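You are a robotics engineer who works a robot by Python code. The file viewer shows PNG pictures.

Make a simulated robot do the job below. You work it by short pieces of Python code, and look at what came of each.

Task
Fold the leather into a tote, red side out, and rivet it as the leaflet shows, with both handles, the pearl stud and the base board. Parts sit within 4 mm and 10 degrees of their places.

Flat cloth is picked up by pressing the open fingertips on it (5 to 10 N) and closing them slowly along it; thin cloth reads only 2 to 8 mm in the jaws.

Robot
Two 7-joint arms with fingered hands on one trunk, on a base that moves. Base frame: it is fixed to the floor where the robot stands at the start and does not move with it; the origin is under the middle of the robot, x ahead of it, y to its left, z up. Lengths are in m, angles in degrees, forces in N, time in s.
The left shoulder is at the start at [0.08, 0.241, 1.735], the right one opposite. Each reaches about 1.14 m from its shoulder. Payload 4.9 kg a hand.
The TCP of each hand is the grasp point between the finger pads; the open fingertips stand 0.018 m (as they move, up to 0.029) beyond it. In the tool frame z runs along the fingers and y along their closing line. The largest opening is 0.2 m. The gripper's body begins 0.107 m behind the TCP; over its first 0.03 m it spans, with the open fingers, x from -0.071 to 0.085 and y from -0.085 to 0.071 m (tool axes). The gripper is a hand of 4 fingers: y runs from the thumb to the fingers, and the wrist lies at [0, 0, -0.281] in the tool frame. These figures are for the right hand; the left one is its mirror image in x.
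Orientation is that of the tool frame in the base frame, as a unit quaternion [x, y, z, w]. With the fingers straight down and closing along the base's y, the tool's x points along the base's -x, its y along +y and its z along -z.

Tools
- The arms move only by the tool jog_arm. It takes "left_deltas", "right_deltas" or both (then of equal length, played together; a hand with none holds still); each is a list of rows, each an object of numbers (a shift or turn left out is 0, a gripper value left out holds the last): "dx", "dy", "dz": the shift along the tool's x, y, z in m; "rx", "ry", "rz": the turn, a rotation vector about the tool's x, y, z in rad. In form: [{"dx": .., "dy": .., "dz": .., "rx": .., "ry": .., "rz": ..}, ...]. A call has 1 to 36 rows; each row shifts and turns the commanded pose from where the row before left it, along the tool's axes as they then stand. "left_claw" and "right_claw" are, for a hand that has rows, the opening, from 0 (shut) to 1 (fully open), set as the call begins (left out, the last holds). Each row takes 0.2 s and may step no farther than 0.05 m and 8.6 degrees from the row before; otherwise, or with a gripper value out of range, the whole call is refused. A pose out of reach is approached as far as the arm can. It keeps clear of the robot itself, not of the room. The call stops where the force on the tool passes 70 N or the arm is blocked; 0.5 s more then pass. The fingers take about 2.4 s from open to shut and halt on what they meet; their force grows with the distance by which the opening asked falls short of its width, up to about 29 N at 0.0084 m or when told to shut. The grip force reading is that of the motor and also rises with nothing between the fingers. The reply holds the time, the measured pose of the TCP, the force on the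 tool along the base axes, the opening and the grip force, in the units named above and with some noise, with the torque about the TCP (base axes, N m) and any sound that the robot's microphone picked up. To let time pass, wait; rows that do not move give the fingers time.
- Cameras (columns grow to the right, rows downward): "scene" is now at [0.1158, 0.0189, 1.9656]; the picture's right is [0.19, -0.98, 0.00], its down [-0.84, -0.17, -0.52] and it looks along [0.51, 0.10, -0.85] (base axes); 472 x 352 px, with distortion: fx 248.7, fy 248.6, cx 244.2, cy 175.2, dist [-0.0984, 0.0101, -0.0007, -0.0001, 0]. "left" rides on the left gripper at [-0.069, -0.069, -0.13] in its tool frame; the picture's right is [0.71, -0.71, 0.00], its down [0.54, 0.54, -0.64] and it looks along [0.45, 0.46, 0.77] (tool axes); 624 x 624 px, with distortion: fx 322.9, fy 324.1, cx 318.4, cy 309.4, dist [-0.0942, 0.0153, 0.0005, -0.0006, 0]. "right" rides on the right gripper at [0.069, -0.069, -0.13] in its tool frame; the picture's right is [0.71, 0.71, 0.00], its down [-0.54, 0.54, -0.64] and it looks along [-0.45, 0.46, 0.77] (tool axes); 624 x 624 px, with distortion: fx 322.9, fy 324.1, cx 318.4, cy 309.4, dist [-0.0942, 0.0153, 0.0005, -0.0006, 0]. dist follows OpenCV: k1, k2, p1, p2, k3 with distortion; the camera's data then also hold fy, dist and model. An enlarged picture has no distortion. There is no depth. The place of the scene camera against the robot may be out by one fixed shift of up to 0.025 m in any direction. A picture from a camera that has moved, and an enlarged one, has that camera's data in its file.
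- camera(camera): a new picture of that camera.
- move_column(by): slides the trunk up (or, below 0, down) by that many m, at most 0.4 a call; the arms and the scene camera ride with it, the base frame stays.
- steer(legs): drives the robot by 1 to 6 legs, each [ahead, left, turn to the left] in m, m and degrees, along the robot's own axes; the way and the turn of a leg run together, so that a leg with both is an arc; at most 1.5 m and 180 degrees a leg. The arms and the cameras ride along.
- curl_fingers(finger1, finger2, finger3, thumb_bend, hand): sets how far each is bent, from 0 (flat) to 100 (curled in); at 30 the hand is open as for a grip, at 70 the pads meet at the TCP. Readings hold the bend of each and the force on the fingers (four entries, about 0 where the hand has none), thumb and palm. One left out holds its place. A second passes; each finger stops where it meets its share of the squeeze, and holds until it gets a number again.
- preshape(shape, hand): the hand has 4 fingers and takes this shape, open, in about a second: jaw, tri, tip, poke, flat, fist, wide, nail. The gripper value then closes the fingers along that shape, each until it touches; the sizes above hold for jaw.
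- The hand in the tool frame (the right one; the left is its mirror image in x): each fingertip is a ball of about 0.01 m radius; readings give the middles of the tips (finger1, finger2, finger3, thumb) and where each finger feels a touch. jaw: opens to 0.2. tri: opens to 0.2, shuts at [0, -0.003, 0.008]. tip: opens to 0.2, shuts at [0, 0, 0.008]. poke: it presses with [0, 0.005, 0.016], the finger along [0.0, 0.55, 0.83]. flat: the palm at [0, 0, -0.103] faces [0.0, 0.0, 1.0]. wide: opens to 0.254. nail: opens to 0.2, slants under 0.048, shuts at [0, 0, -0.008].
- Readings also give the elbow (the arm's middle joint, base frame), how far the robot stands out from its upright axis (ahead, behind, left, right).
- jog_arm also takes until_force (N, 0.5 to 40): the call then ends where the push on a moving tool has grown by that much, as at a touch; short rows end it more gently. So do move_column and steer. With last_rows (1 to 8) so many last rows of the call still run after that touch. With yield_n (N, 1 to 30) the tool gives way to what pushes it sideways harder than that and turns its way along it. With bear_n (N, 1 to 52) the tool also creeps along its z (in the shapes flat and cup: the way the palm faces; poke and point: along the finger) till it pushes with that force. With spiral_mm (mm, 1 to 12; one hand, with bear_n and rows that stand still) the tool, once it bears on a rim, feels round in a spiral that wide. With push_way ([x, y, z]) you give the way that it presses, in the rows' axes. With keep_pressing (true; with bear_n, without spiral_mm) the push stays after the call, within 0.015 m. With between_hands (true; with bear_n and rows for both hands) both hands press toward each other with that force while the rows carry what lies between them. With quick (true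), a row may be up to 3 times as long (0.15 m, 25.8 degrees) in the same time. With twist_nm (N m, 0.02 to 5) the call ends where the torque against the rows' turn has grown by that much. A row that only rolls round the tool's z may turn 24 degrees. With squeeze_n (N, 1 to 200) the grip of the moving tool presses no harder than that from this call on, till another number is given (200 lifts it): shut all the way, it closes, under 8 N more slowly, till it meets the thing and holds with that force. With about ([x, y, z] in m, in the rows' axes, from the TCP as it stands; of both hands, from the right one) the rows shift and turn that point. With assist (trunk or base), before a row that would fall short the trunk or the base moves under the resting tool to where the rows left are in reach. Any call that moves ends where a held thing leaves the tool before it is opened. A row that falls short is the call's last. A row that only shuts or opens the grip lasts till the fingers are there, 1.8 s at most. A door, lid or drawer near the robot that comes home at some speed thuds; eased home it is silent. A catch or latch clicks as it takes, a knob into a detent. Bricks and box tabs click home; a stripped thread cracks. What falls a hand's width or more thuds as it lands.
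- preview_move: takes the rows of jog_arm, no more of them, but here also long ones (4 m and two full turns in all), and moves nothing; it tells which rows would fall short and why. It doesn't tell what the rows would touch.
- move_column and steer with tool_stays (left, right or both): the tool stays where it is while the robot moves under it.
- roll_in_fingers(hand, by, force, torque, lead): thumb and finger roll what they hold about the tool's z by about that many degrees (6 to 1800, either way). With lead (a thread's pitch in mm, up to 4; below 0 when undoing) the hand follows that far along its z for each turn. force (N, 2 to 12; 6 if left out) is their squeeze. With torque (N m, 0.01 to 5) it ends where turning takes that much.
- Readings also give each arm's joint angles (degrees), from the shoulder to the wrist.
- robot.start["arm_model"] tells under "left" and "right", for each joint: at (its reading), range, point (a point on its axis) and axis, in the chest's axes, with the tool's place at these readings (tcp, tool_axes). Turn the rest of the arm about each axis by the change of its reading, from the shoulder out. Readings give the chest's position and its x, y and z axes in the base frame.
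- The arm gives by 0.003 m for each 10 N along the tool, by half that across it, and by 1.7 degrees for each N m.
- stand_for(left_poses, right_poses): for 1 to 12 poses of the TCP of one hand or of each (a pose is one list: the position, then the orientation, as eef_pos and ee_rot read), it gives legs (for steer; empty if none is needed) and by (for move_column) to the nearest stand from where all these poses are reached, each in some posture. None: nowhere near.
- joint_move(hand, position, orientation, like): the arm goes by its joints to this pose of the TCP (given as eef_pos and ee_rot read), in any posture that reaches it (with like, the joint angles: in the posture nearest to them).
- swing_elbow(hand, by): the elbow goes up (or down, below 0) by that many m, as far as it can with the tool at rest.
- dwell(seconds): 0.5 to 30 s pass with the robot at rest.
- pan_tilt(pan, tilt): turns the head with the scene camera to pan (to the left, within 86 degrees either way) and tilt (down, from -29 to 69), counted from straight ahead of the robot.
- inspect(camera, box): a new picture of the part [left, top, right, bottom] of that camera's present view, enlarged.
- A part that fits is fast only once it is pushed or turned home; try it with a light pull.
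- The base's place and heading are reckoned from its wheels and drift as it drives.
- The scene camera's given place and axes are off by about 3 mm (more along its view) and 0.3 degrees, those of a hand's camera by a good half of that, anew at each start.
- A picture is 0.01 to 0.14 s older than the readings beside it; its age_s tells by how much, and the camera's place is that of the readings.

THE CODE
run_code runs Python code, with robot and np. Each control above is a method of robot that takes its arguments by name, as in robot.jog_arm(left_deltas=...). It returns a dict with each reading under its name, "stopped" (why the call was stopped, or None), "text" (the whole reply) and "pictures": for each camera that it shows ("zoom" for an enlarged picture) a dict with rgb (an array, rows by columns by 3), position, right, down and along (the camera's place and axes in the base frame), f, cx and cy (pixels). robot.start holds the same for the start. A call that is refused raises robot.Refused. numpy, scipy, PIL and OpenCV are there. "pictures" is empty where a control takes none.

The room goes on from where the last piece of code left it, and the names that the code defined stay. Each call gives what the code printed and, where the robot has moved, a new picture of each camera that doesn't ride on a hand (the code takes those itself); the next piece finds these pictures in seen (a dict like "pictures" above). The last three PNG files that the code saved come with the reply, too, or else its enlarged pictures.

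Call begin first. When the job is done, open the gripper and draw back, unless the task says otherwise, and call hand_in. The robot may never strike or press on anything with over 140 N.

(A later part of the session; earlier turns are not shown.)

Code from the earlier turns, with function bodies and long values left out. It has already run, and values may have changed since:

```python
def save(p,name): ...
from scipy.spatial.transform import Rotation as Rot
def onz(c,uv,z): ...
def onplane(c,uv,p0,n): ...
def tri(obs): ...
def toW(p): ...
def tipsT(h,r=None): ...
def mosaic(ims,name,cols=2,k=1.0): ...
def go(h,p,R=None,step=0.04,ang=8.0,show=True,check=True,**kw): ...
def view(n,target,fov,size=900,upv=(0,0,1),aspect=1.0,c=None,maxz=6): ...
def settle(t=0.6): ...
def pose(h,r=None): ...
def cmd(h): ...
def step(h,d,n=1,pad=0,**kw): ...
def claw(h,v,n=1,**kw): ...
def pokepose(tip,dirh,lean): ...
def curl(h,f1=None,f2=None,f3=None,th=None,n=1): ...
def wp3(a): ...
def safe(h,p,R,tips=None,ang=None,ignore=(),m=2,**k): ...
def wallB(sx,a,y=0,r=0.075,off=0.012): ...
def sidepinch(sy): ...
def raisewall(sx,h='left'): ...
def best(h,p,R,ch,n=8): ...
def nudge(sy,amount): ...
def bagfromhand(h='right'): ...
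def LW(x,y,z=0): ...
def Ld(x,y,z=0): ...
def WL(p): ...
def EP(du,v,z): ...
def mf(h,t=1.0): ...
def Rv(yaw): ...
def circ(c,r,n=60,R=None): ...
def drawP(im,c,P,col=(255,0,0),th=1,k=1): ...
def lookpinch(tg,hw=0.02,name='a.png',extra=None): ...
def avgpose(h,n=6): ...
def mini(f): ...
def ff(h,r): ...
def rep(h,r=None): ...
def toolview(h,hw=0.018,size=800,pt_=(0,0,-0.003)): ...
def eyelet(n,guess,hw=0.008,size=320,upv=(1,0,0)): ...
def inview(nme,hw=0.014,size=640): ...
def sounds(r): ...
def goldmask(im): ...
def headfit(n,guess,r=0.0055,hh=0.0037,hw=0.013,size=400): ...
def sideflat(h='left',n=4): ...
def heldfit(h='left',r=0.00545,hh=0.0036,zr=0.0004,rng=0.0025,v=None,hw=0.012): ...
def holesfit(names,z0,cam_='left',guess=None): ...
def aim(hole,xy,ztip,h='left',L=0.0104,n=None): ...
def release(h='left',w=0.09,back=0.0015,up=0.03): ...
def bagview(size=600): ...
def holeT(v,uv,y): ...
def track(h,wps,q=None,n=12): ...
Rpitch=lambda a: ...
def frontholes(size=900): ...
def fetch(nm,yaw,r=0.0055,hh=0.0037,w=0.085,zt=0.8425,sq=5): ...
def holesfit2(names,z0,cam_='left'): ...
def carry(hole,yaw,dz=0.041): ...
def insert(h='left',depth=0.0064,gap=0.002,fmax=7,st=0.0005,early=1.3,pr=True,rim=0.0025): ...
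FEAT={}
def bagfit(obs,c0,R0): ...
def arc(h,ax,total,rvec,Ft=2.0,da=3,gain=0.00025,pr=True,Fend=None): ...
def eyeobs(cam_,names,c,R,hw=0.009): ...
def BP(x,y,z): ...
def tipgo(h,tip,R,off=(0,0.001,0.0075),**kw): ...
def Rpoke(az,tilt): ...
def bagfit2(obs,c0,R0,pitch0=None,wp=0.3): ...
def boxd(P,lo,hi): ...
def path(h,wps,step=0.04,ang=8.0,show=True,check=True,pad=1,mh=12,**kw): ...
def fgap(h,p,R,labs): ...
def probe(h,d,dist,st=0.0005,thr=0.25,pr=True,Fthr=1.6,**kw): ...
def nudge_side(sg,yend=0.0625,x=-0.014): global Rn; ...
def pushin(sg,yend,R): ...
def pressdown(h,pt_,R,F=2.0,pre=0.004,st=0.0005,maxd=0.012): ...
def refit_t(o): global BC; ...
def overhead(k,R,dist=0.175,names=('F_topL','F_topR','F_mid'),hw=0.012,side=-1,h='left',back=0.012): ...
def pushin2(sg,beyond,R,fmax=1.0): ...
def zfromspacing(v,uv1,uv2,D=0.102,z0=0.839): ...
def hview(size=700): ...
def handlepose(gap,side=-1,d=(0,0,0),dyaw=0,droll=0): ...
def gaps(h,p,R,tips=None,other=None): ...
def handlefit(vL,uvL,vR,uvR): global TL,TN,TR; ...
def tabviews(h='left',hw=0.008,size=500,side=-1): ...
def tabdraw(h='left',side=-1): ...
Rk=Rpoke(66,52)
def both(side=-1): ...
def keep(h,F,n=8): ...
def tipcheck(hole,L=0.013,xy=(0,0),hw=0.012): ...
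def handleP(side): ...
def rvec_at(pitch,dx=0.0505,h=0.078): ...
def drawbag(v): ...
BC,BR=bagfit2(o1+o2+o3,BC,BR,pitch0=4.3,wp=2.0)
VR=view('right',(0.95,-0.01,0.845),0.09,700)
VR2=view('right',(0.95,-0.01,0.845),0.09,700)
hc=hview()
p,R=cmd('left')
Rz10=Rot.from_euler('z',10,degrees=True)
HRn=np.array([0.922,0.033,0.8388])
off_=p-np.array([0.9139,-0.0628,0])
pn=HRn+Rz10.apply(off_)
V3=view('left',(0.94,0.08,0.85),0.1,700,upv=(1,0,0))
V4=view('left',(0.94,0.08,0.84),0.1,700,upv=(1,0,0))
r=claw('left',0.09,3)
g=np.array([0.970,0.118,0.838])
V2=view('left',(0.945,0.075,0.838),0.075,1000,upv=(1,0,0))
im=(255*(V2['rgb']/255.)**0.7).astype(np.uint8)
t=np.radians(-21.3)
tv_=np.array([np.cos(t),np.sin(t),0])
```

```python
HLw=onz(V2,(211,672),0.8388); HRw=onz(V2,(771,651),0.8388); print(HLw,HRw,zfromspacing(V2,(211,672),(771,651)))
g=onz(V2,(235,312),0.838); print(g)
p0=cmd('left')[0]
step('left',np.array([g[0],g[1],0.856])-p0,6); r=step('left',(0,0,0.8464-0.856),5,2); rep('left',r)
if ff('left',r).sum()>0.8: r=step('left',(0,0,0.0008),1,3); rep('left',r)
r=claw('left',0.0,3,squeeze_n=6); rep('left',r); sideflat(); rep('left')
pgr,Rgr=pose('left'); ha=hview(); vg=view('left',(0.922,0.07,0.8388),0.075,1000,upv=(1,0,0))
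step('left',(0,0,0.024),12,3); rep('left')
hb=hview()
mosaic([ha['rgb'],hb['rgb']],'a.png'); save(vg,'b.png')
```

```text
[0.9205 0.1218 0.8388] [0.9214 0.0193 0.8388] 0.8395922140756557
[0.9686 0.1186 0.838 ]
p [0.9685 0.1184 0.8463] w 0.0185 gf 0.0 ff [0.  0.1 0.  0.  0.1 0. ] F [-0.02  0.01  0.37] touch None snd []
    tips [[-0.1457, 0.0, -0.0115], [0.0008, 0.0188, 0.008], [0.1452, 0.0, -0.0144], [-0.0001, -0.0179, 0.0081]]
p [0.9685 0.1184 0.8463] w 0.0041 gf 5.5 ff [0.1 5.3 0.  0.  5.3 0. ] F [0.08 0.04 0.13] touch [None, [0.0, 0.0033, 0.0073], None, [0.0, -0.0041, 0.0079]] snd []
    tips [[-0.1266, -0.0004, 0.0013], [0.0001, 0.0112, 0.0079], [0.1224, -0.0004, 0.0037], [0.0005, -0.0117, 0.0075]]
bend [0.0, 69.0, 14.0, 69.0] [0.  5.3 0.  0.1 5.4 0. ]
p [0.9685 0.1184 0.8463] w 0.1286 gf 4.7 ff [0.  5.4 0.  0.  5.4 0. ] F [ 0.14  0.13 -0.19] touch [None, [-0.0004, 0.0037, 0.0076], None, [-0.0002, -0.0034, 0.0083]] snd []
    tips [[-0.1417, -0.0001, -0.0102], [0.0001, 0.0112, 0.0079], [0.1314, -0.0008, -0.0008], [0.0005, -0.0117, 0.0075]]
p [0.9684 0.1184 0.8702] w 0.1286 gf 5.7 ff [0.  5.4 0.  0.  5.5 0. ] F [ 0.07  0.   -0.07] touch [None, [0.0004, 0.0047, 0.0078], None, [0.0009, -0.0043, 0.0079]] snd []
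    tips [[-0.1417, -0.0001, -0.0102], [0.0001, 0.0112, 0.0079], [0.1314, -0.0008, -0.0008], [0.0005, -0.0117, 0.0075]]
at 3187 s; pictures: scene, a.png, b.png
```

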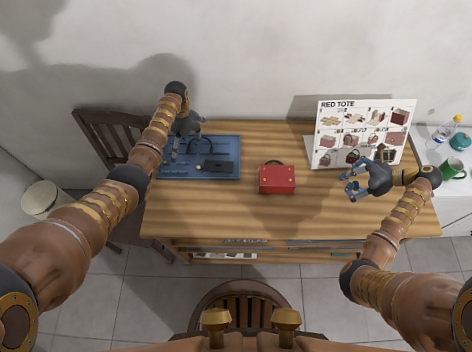

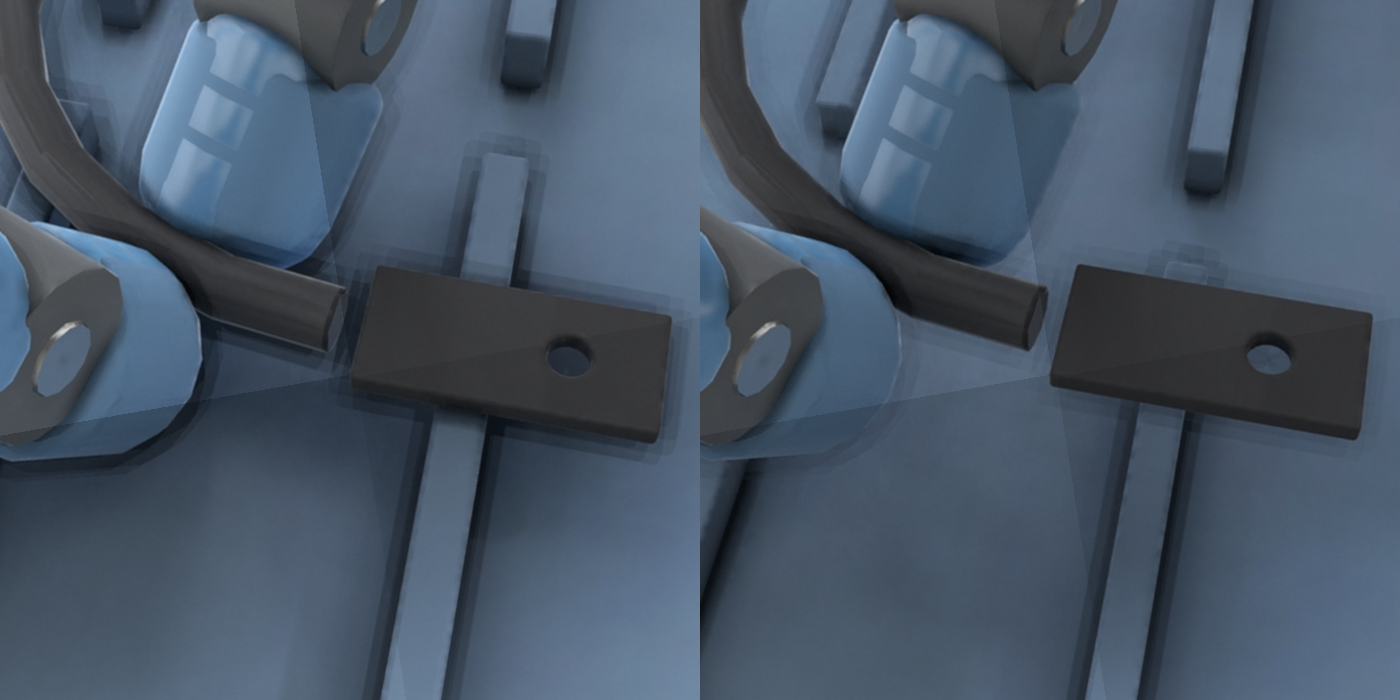

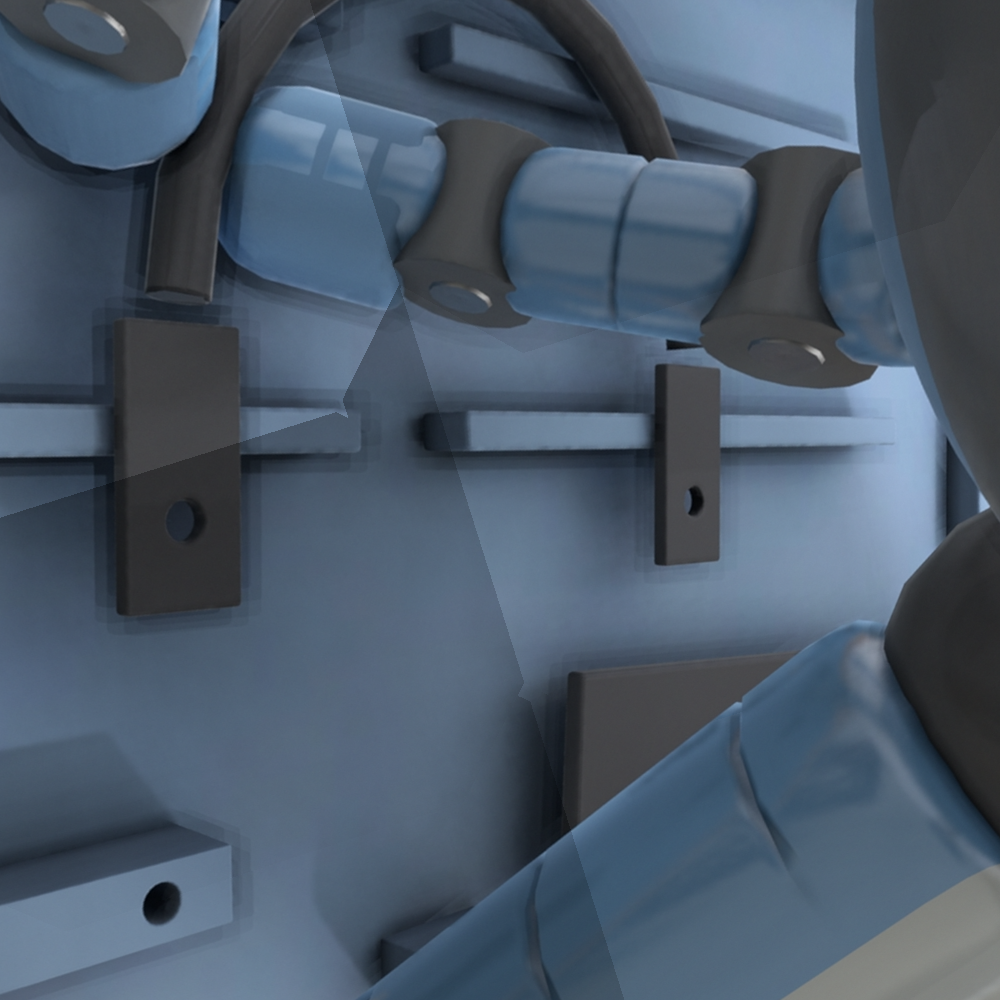

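```python
zz=zfromspacing(vg,(185,521),(694,500)); print(zz)
a_,b_=onz(vg,(185,521),zz),onz(vg,(694,500),zz); print(a_,b_)
pq,Rq_=vg['pose']; TL=Rq_.inv().apply(a_-pq); TR=Rq_.inv().apply(b_-pq); TN=Rq_.inv().apply((0,0,1)); print(TL,TR,TN)
p,R=pose('left')
vl=view('left',p+R.apply(TL),0.008,500,upv=(1,0,0)); vr=view('left',p+R.apply(TR),0.008,500,upv=(1,0,0))
g=lambda im: (255*(im/255.)**0.5).astype(np.uint8)
mosaic([g(vl['rgb']),g(vr['rgb'])],'a.png')
```

```text
0.8387525034718549
[0.9206 0.1236 0.8388] [0.9208 0.0216 0.8388]
[-0.0465  0.0128  0.0074] [-0.0088  0.1076  0.0072] [ 0.0008 -0.0025 -1.    ]
at 3187 s; pictures: a.png
```

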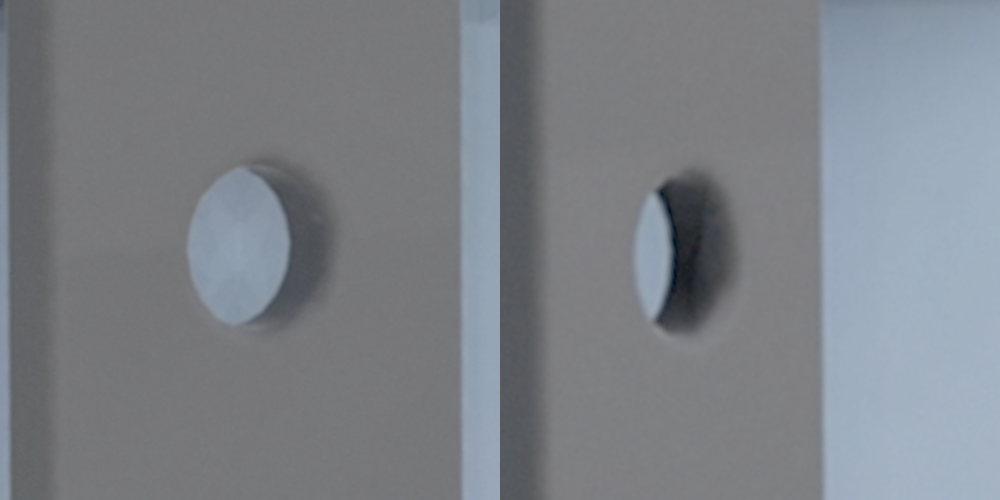

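```python
handlefit(vl,np.array((258,246)),vr,np.array((183,254))); print(TL,TR,TN)
nrm=BR.apply((1,0,0)); ea=BR.apply((0,0,1)); ew=np.cross(nrm,ea); print(nrm,ea,ew)
Qn=Rot.from_matrix(np.c_[ea,ew,nrm])
HOLE_L=BC+BR.apply((0.0387,0,0.0773))+ew*0.051; HOLE_R=HOLE_L-ew*0.102; print(HOLE_L,HOLE_R)
ph_,Rhh=handlepose(0.025,side=1); print(ph_,gaps('left',*handlepose(0.0,side=1)))
p,R=cmd('left')
path('left',[((p[0],p[1],0.945),R),((ph_[0],ph_[1],0.945),Rhh),(ph_,Rhh)],step=0.015,show=False)
go('right',HOLE_R+[-0.045,-0.165,0.035],Rk,step=0.015,show=False); settle(0.6); rep('left')
o1,ims1=eyeobs('left',['B_topL','B_topR'],BC,BR,0.009); o2,ims2=eyeobs('right',['B_topL','B_topR'],BC,BR,0.009)
for v,k,uv in o1+o2: print(v['name'],k,np.round((onplane(v,uv,BC+BR.apply(FEAT[k]),nrm)-BC-BR.apply(FEAT[k]))*1000,1))
p,R=pose('left')
vl=view('left',p+R.apply(TL),0.008,400,upv=(1,0,0)); vr=view('left',p+R.apply(TR),0.008,400,upv=(1,0,0))
mosaic([g(vl['rgb']),g(vr['rgb'])]+list(ims1.values())+list(ims2.values()),'a.png',cols=3)
```

```text
handle [ 1.59  0.16 -0.18] [0.24 0.47] [-0.03  0.02  0.   -0.01  0.07 -0.05  0.09]
[-0.0463  0.0131  0.0076] [-0.0088  0.108   0.0102] [ 0.0039  0.0253 -0.9997]
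[-0.075  -0.0005  0.9972] [0.9972 0.0053 0.075 ] [-0.0053  1.      0.0001]
[ 0.8102 -0.2048  0.9053] [ 0.8108 -0.3068  0.9053]
[ 0.8556 -0.2091  0.9412] {'hand': (237, 'f2'), 'bag': (13, 'f2tip'), 'hF': (62, 'thtip'), 'table': (77, 'f2tip'), 'tray': (102, 'thtip'), 'leaflet': (147, 'f3tip')}
p [ 0.8561 -0.2099  0.9421] w 0.1286 gf 5.6 ff [0.  5.5 0.  0.  5.6 0.1] F [ 0.01  0.26 -0.4 ] touch [None, [-0.0002, 0.0034, 0.0082], None, [0.0002, -0.0045, 0.0079]] snd []
    tips [[-0.1417, -0.0001, -0.0102], [0.0001, 0.0112, 0.0079], [0.1314, -0.0008, -0.0008], [0.0005, -0.0117, 0.0075]]
left B_topL [ 0.9 -2.4  0.1]
left B_topR [ 1.2 -1.7  0.1]
right B_topL [1.2 0.8 0.1]
right B_topR [1.5 1.7 0.1]
at 3196 s; pictures: scene, a.png
```

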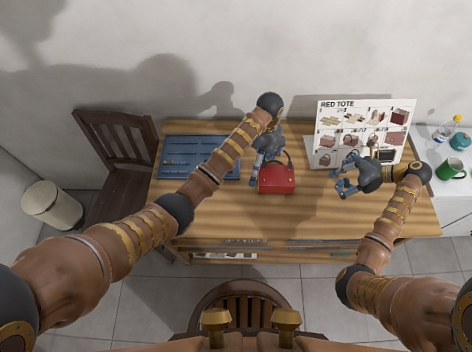

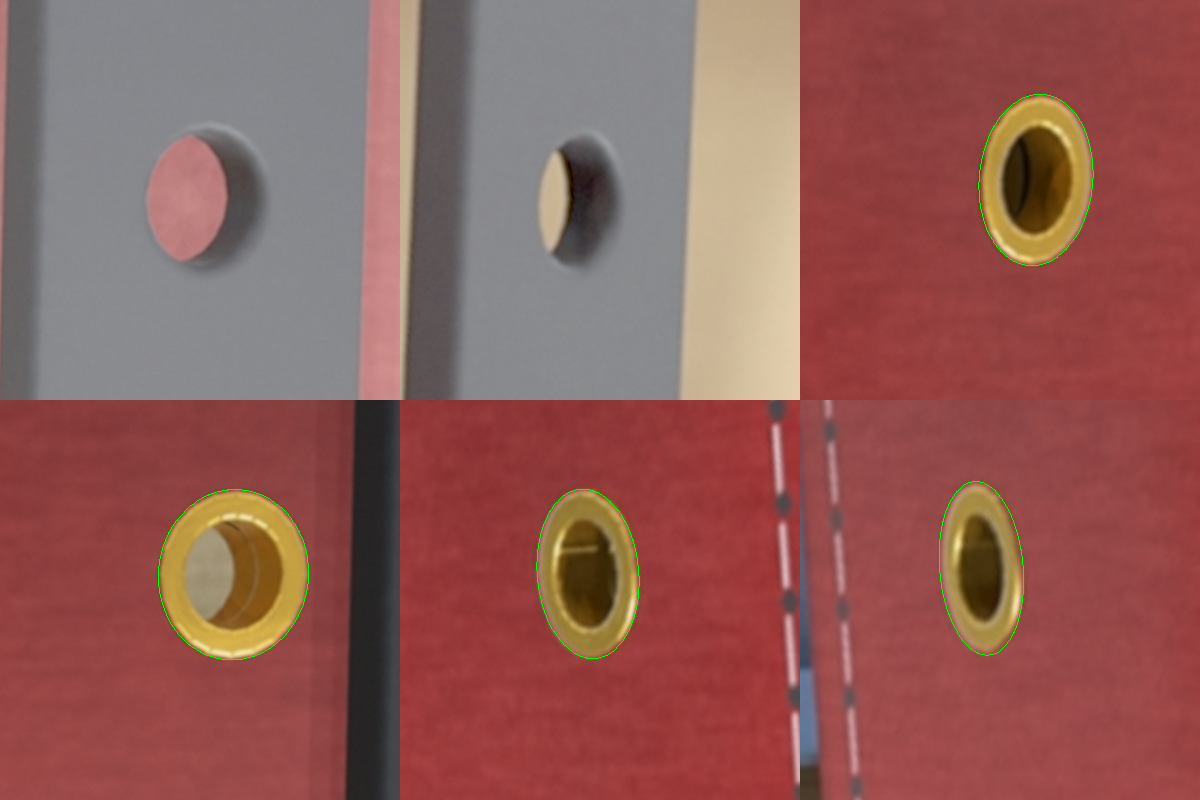

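```python
BC,BR=bagfit2(o1+o2,BC,BR,pitch0=4.3,wp=2.0)
handlefit(vl,np.array((205,197)),vr,np.array((179,201))); print(TL,TR,TN)
nrm=BR.apply((1,0,0)); ea=BR.apply((0,0,1)); ew=np.cross(nrm,ea); Qn=Rot.from_matrix(np.c_[ea,ew,nrm])
HOLE_L=BC+BR.apply((0.0387,0,0.0773))+ew*0.051; HOLE_R=HOLE_L-ew*0.102; print(HOLE_L,HOLE_R)
ph_,Rhh=handlepose(0.003,side=1); go('left',ph_,Rhh,step=0.004,show=False); settle(0.6); rep('left')
both(side=1)
```

```text
bag c [ 0.7374 -0.257   0.8622] y [ 0.004 -1.    -0.001] z [0.997 0.004 0.075] res mm [ 0.  -0.1 -0.  -0.1 -0.   0.1  0.   0.2 -0.  -0. ]
handle [ 0.64  0.12 -0.13] [0.19 0.3 ] [-0.02  0.02  0.   -0.01  0.06 -0.03  0.06]
[-0.0461  0.0134  0.0076] [-0.0089  0.1082  0.0113] [ 0.0061  0.0365 -0.9993]
[ 0.8114 -0.2058  0.9066] [ 0.8118 -0.3078  0.9066]
p [ 0.8587 -0.2099  0.9205] w 0.1286 gf 5.3 ff [0.1 5.6 0.  0.1 5.5 0. ] F [ 0.29  0.1  -0.27] touch [None, [0.0002, 0.0032, 0.0082], None, [0.0001, -0.0036, 0.0083]] snd []
    tips [[-0.1417, -0.0001, -0.0102], [0.0001, 0.0112, 0.0079], [0.1314, -0.0008, -0.0008], [0.0005, -0.0117, 0.0075]]
at 3199 s; pictures: scene, a.png
```

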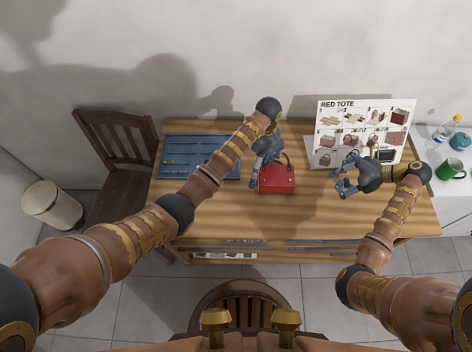

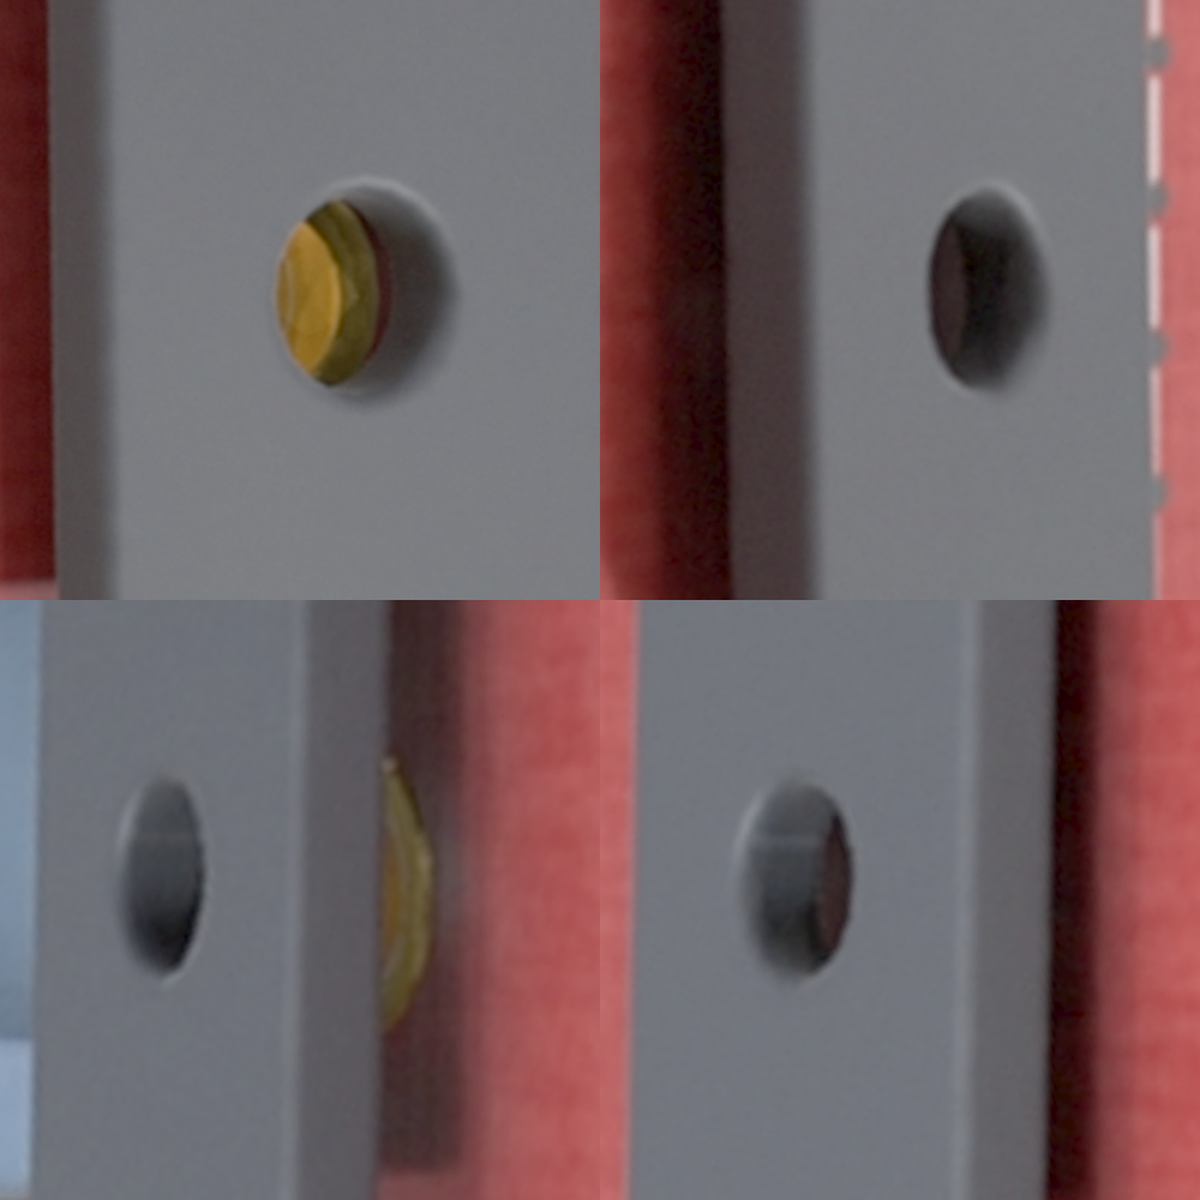

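```python
tl=tabviews('left',side=1); tv=tabviews('right',side=1)
def tabres(tl,tv,uvs):
    out=[]
    for i,Hh in enumerate((HOLE_L,HOLE_R)):
        P,e=tri([(tl[i],np.array(uvs[i])/1.2),(tv[i],np.array(uvs[2+i])/1.2)]); d=Qn.inv().apply(P-Hh)*1000; out.append(d); print('LR'[i],np.round(d,2),np.round(e,1).tolist())
    return np.array(out)
D=tabres(tl,tv,[(366,292),(390,290),(161,278),(197,281)])
```

```text
L [0.48 0.44 3.88] [[-0.0, -3.2], [-0.2, 3.1]]
R [0.41 0.25 3.13] [[-0.1, -2.8], [-0.1, 2.8]]
at 3199 s; pictures: 4264_zoom.png, 4266_zoom.png, 4268_zoom.png
```

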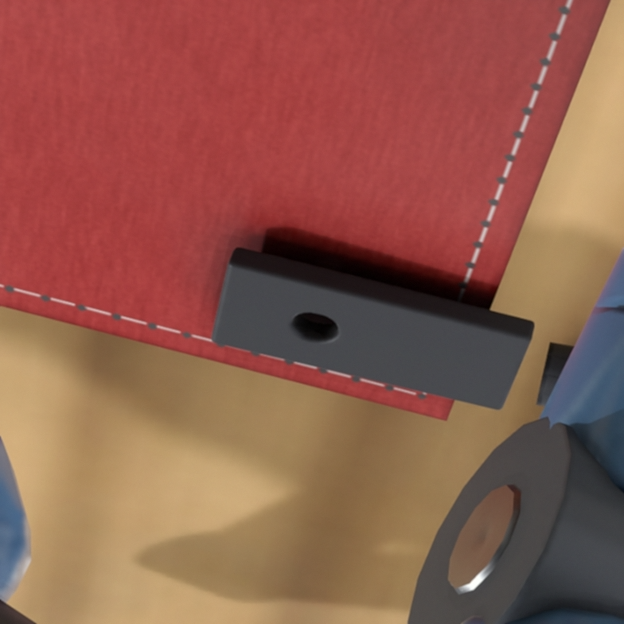

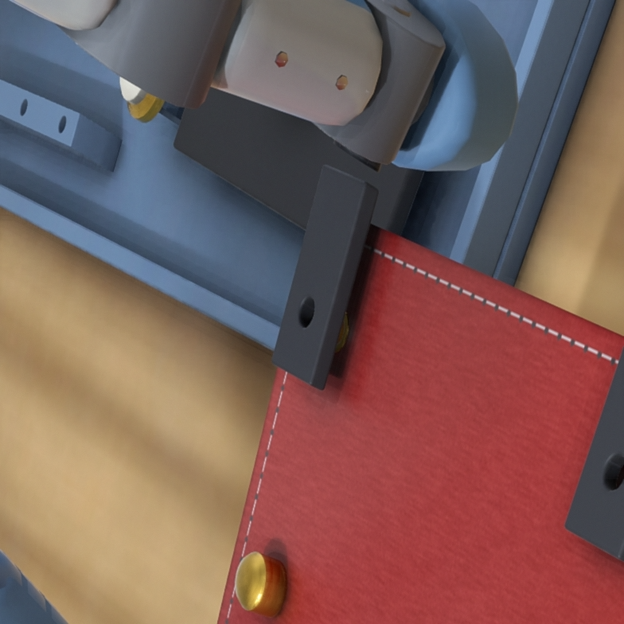

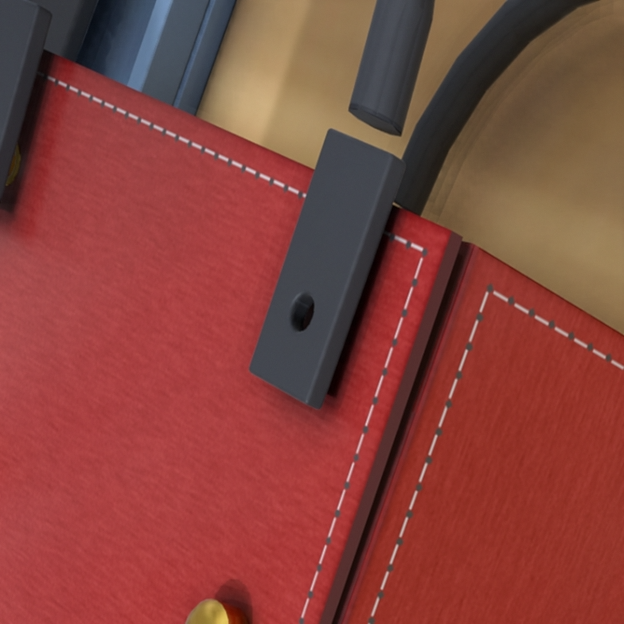

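```python
step('left',Qn.apply((-0.00045,-0.0003,-0.002)),2,2); step('left',Qn.apply((0,0,-0.0016)),3,3); settle(0.5); rep('left')
def both2(side=1):
    global tl,tv
    tl=tabviews('left',side=side); tv=tabviews('right',side=side)
    mosaic([(255*(x['rgb']/255.)**0.6).astype(np.uint8) for x in tl+tv],'a.png',2,1.2)
both2()
```

```text
p [ 0.8591 -0.21    0.917 ] w 0.1286 gf 5.4 ff [0.  5.5 0.1 0.  5.5 0.1] F [-0.04 -0.34  0.2 ] touch [None, [0.0001, 0.0037, 0.0086], None, [0.0, -0.0038, 0.0086]] snd []
    tips [[-0.1417, -0.0001, -0.0102], [0.0001, 0.0112, 0.0079], [0.1314, -0.0008, -0.0008], [0.0005, -0.0117, 0.0075]]
at 3202 s; pictures: scene, a.png
```

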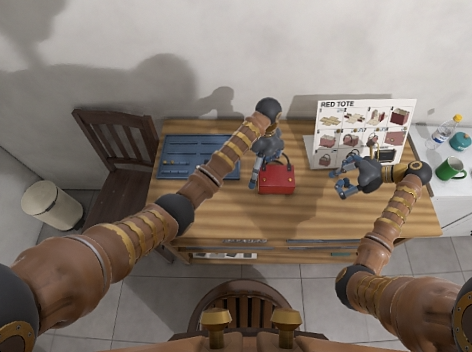

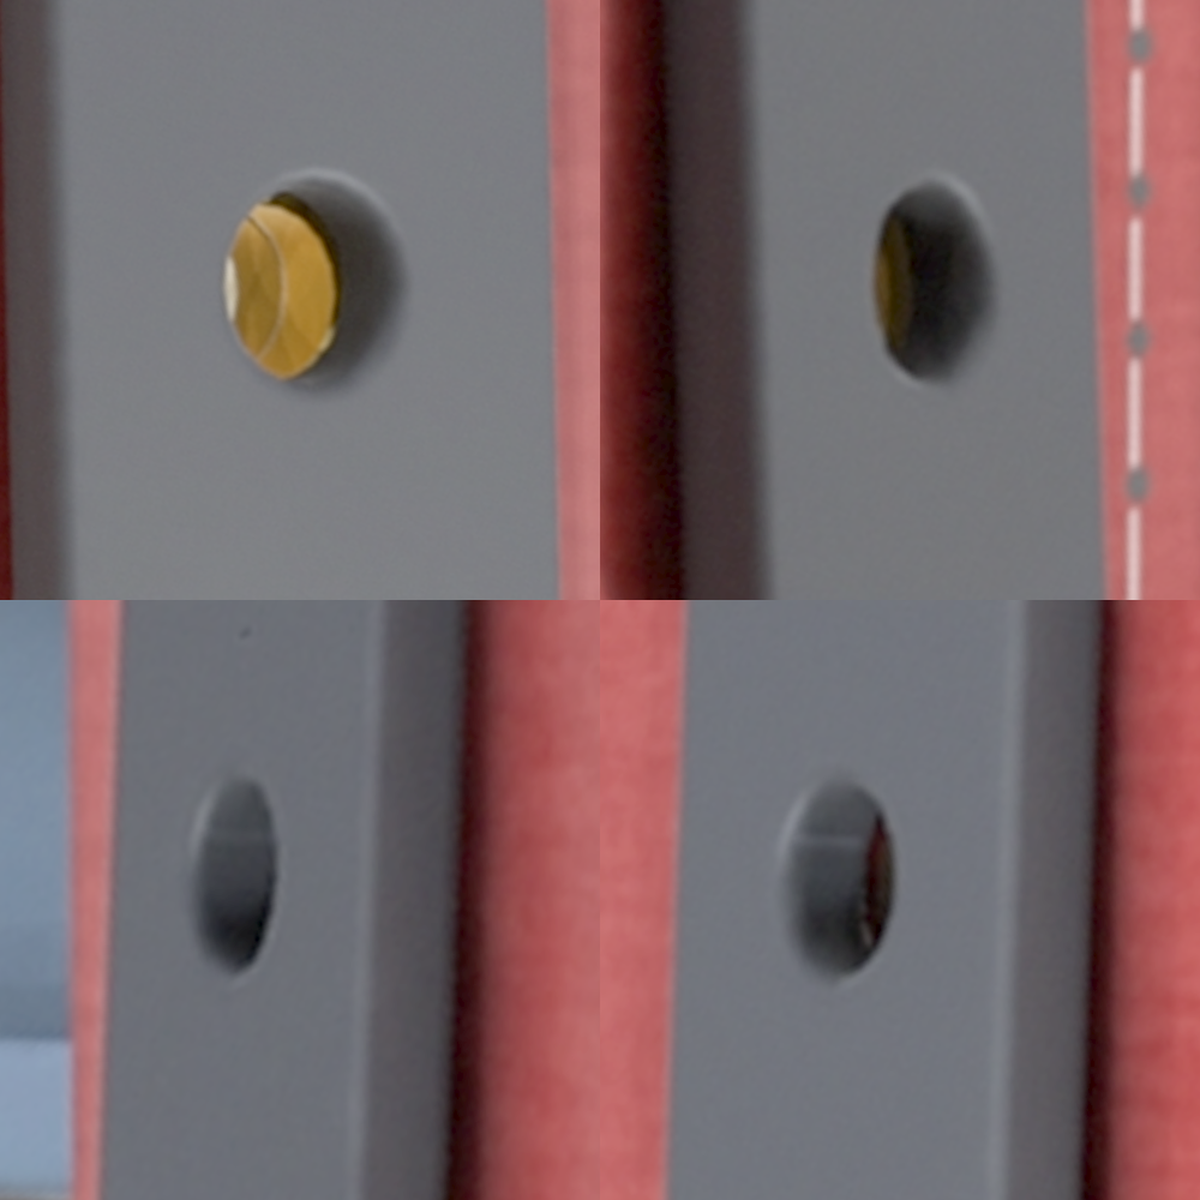

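```python
D=tabres(tl,tv,[(315,286),(332,282),(233,277),(237,280)])
p,R=cmd('left'); Q=Rot.from_rotvec(-np.radians(1.3)*ew); c0=(HOLE_L+HOLE_R)/2
dd=-D.mean(0)/1000; print(dd)
go('left',c0+Q.apply(p-c0)+Qn.apply((dd[0],dd[1],dd[2]+0.0002)),Q*R,step=0.001,ang=0.5,show=False); settle(0.6); rep('left')
both2()
```

```text
L [0.52 0.62 1.67] [[-0.0, -2.4], [-0.1, 2.4]]
R [0.52 0.69 1.54] [[-0.0, -0.1], [-0.0, 0.1]]
[-0.0005 -0.0007 -0.0016]
p [ 0.8583 -0.2108  0.9167] w 0.1286 gf 5.1 ff [0.  5.5 0.  0.1 5.6 0.1] F [-0.02  0.14 -0.05] touch [None, [-0.0001, 0.0039, 0.0077], None, [0.0, -0.0035, 0.0077]] snd []
    tips [[-0.1417, -0.0001, -0.0102], [0.0001, 0.0112, 0.0079], [0.1314, -0.0008, -0.0008], [0.0005, -0.0117, 0.0075]]
at 3204 s; pictures: scene, a.png
```

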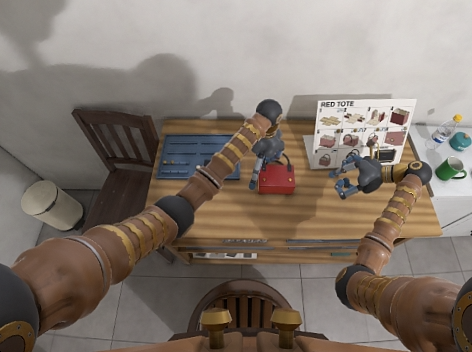

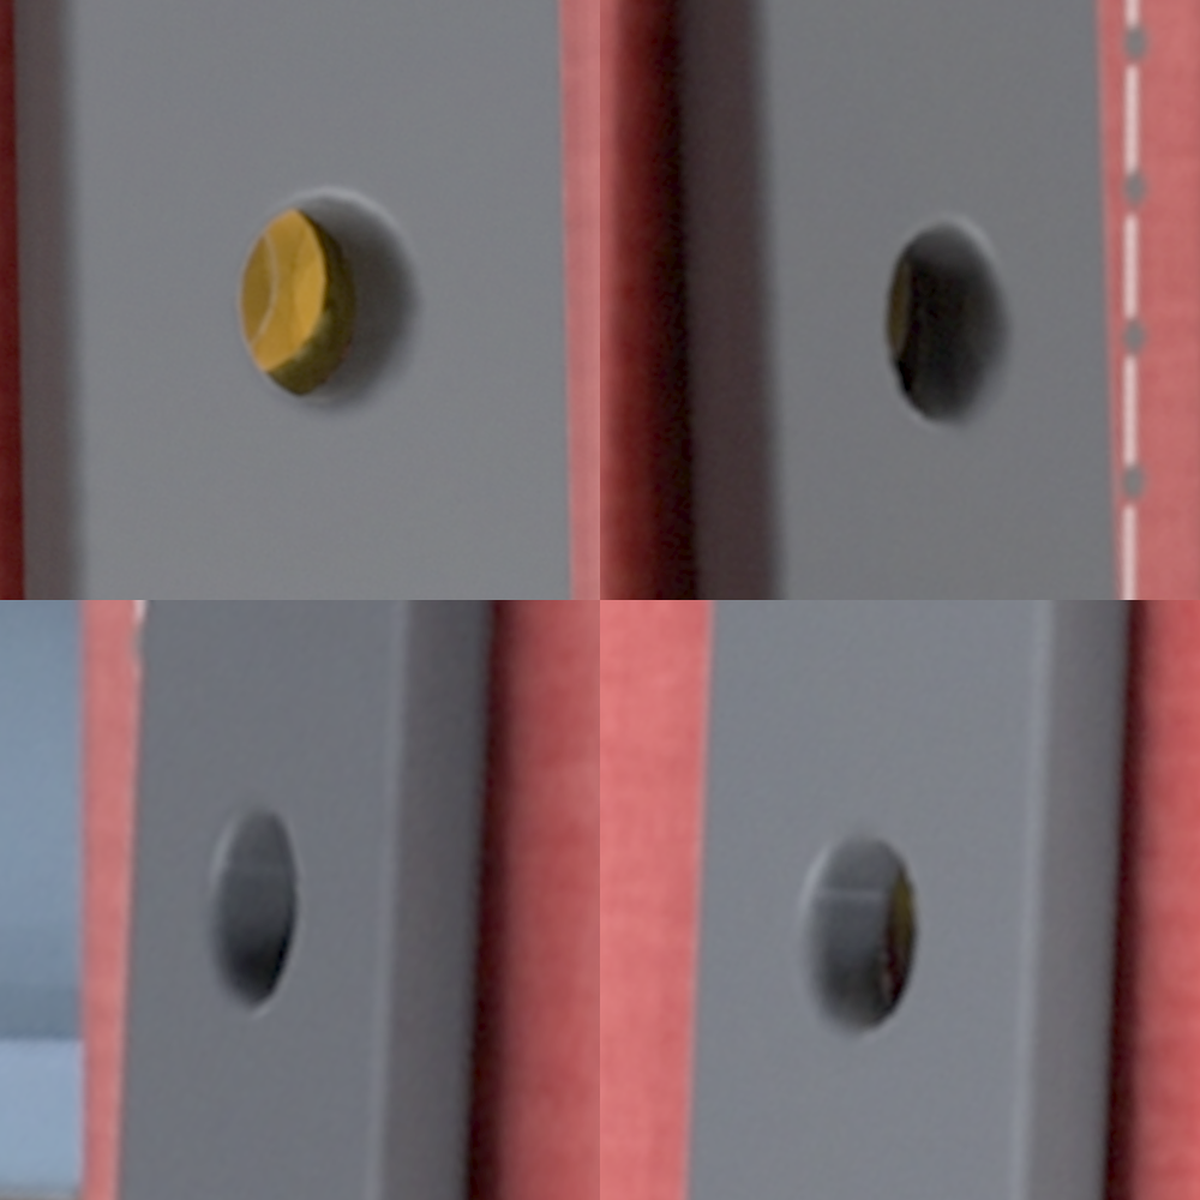

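```python
D=tabres(tl,tv,[(328,303),(346,322),(253,307),(259,334)])
p,R=cmd('left'); dyaw=(D[0,0]-D[1,0])/102; Q=Rot.from_rotvec(dyaw*nrm); c0=HOLE_L
step('left',nrm*0.001,2,1); p,R=cmd('left')
go('left',c0+Q.apply(p-c0)+Qn.apply((-D[0,0]/1000+0.0001,-D[:,1].mean()/1000,0)),Q*R,step=0.001,ang=0.5,show=False); settle(0.6)
both2(); print(tipsT('right'))
ptab=HOLE_R+ea*0.0085
pt_R=ptab+[0,0,0.0105]-Rk.apply((0,0,0.008)); print(gaps('right',pt_R,Rk))
```

```text
L [-0.13 -0.    1.37] [[0.0, 2.2], [0.1, -2.2]]
R [-0.75 -0.16  1.41] [[0.1, 5.1], [0.2, -5.1]]
[[ 0.0336  0.     -0.0385]
 [ 0.      0.034  -0.0384]
 [-0.0344  0.     -0.0387]
 [ 0.0002 -0.0001  0.008 ]]
{'hand': (37, 'th'), 'bag': (1, 'thtip'), 'hF': (72, 'thtip'), 'table': (56, 'f2'), 'tray': (201, 'thtip'), 'leaflet': (32, 'f1')}
at 3206 s; pictures: scene, a.png
```

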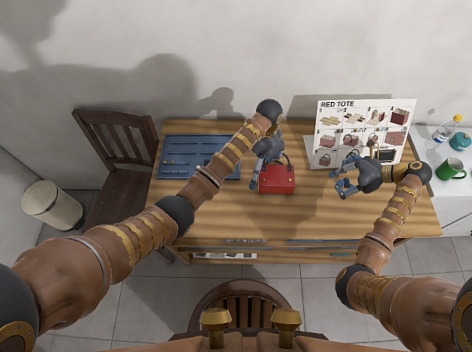

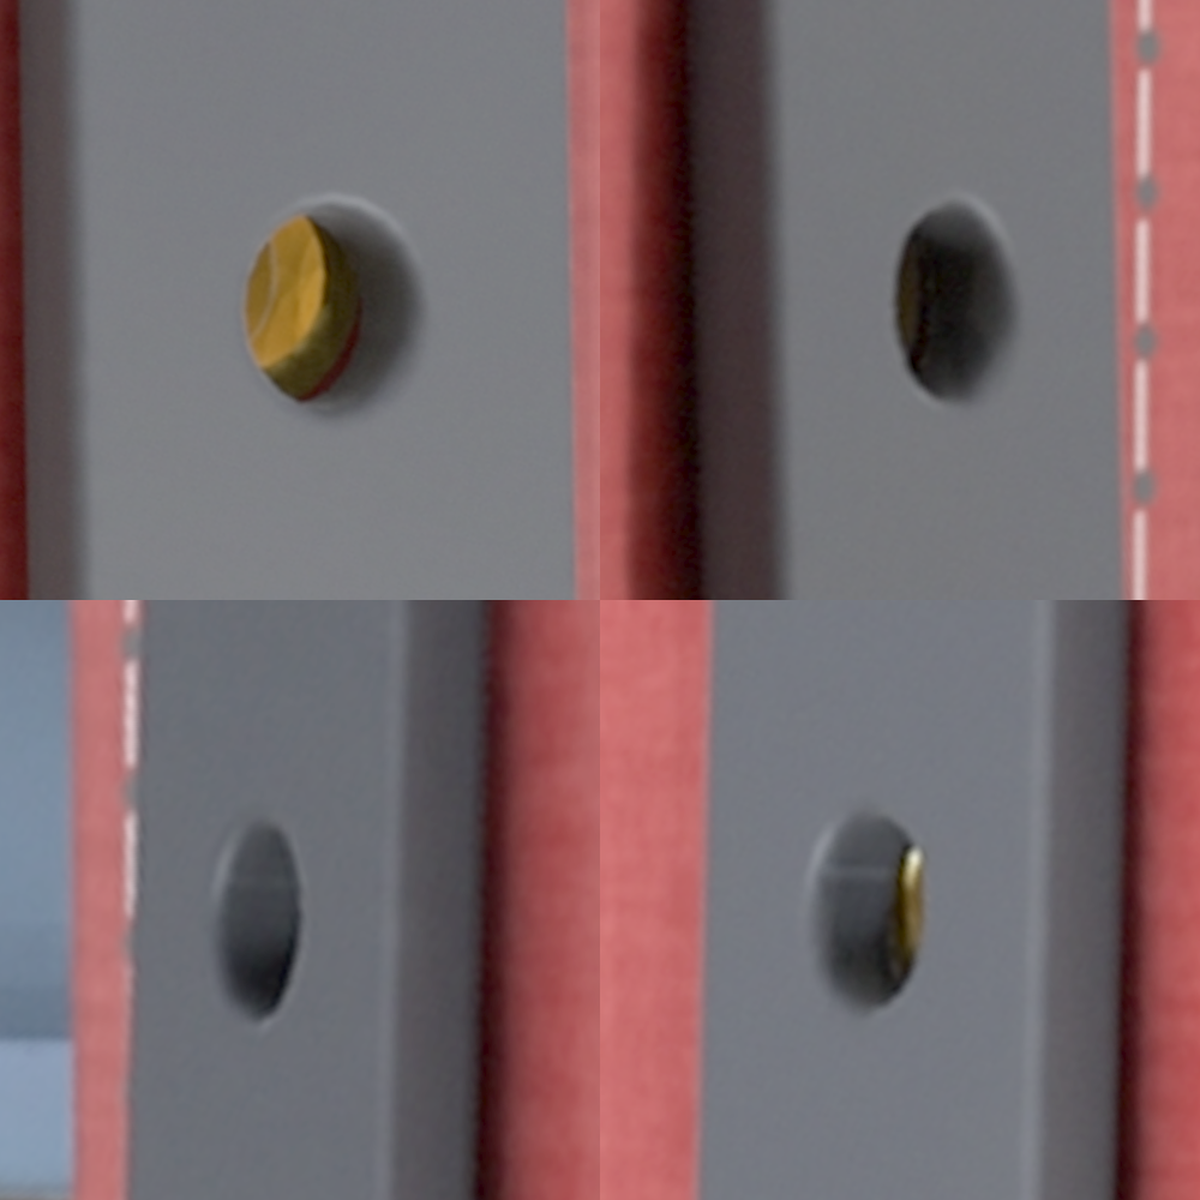

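```python
p,R=cmd('left'); Q=Rot.from_rotvec(-0.0007/0.102*nrm); c0=HOLE_R
go('left',c0+Q.apply(p-c0)+nrm*0.0005,Q*R,step=0.001,ang=0.5,show=False); settle(0.5)
tlA=tabviews('left',side=1)
r=pressdown('right',ptab+nrm*0.001,Rk,F=1.8); rep('left')
tl=tabviews('left',side=1); tv=tabviews('right',side=1)
mosaic([(255*(x['rgb']/255.)**0.6).astype(np.uint8) for x in tlA+tl+tv],'a.png',2,1.0)
```

```text
press 15 [ 0.8174 -0.3143  0.9195] [0.  0.1 0.  0.  2.  0.1] [None, None, None, [-0.0001, 0.006, 0.013]] [0.1 0.6 1.9] []
p [ 0.8588 -0.2109  0.9181] w 0.1286 gf 5.3 ff [0.  5.5 0.1 0.  5.5 0.1] F [-0.2  -0.31 -0.36] touch [None, [0.0002, 0.0035, 0.0079], None, [0.0002, -0.0038, 0.0086]] snd []
    tips [[-0.1417, -0.0001, -0.0102], [0.0001, 0.0112, 0.0079], [0.1314, -0.0008, -0.0008], [0.0005, -0.0117, 0.0075]]
at 3227 s; pictures: scene, a.png
```

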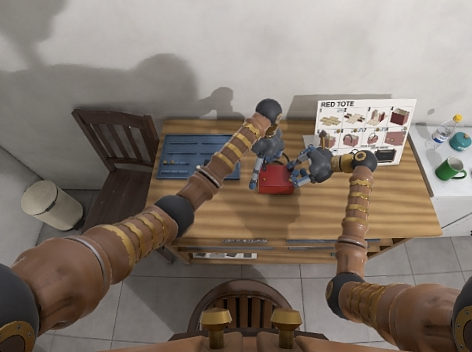

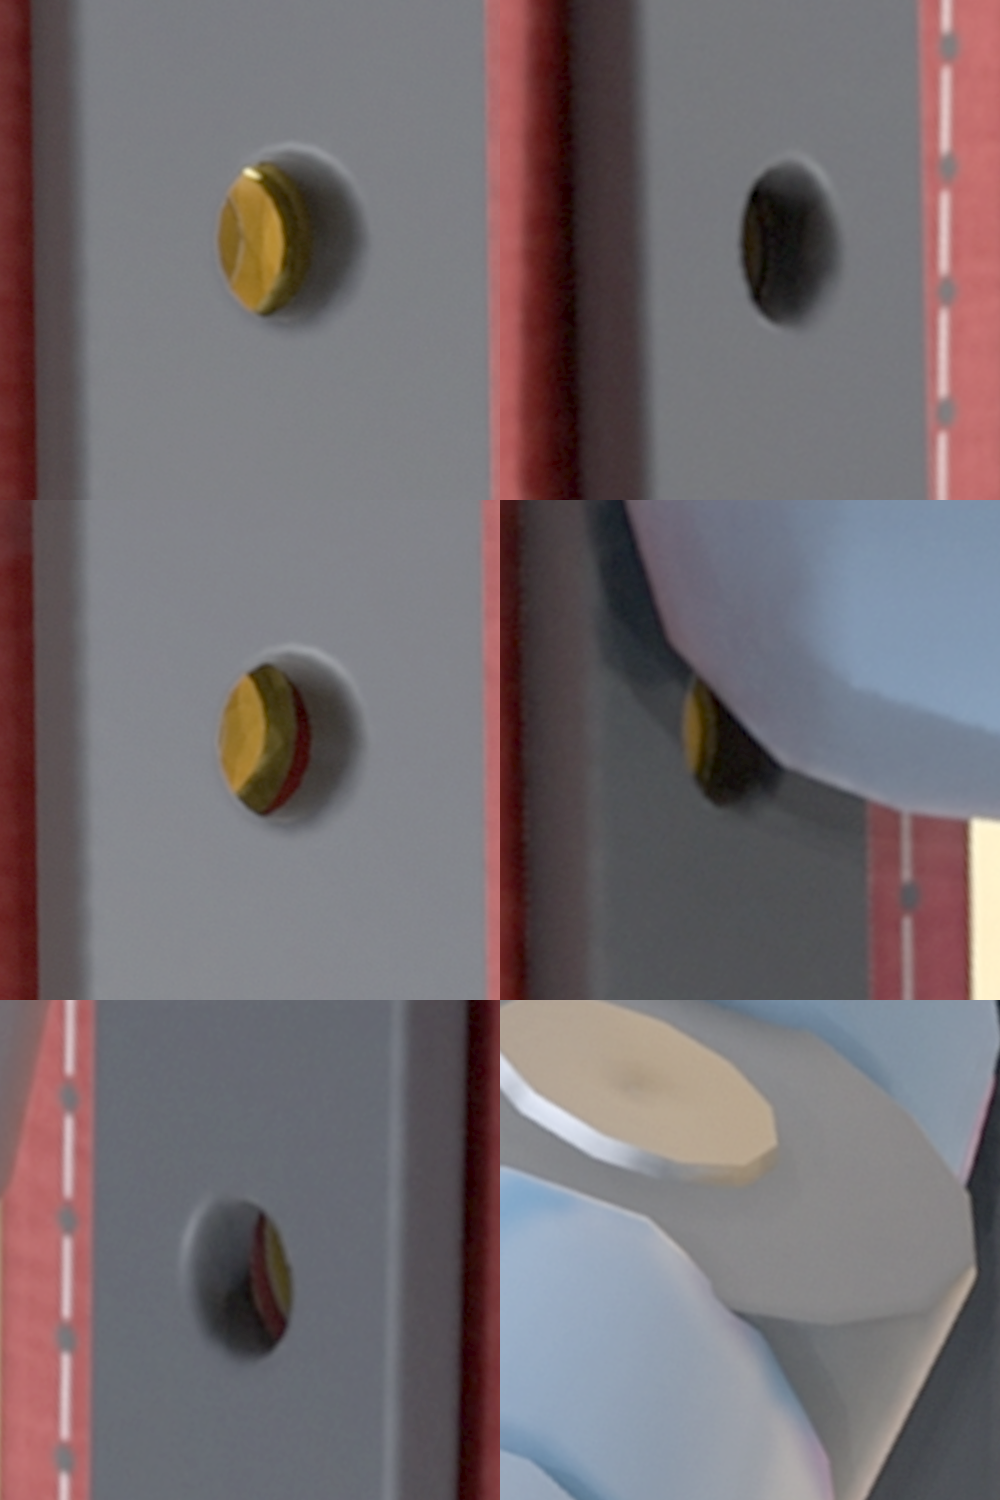

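```python
keep('right',3.5)
step('left',-nrm*0.0018,3,3); settle(0.5); rep('left'); rep('right')
tl=tabviews('left',side=1); tv=tabviews('right',side=1)
mosaic([(255*(x['rgb']/255.)**0.6).astype(np.uint8) for x in tl+tv[:1]],'a.png',3,1.0)
```

```text
None [0.  0.1 0.  0.  4.  0.1] [ 0.8178 -0.3152  0.9186] []
p [ 0.8588 -0.2109  0.9163] w 0.1286 gf 5.5 ff [0.1 5.5 0.  0.  5.5 0. ] F [-0.13 -0.05 -0.47] touch [None, [0.0004, 0.0048, 0.0083], None, [-0.0009, -0.0042, 0.0077]] snd []
    tips [[-0.1417, -0.0001, -0.0102], [0.0001, 0.0112, 0.0079], [0.1314, -0.0008, -0.0008], [0.0005, -0.0117, 0.0075]]
p [ 0.8178 -0.3152  0.9186] w 0.0002 gf 0.0 ff [0.  0.1 0.1 0.  3.5 0. ] F [0.2  0.04 3.75] touch [None, None, None, [0.0007, 0.0064, 0.0127]] snd []
    tips [[0.0336, 0.0, -0.0385], [0.0, 0.034, -0.0384], [-0.0344, 0.0, -0.0387], [-0.0001, -0.0004, 0.0075]]
at 3232 s; pictures: scene, a.png
```

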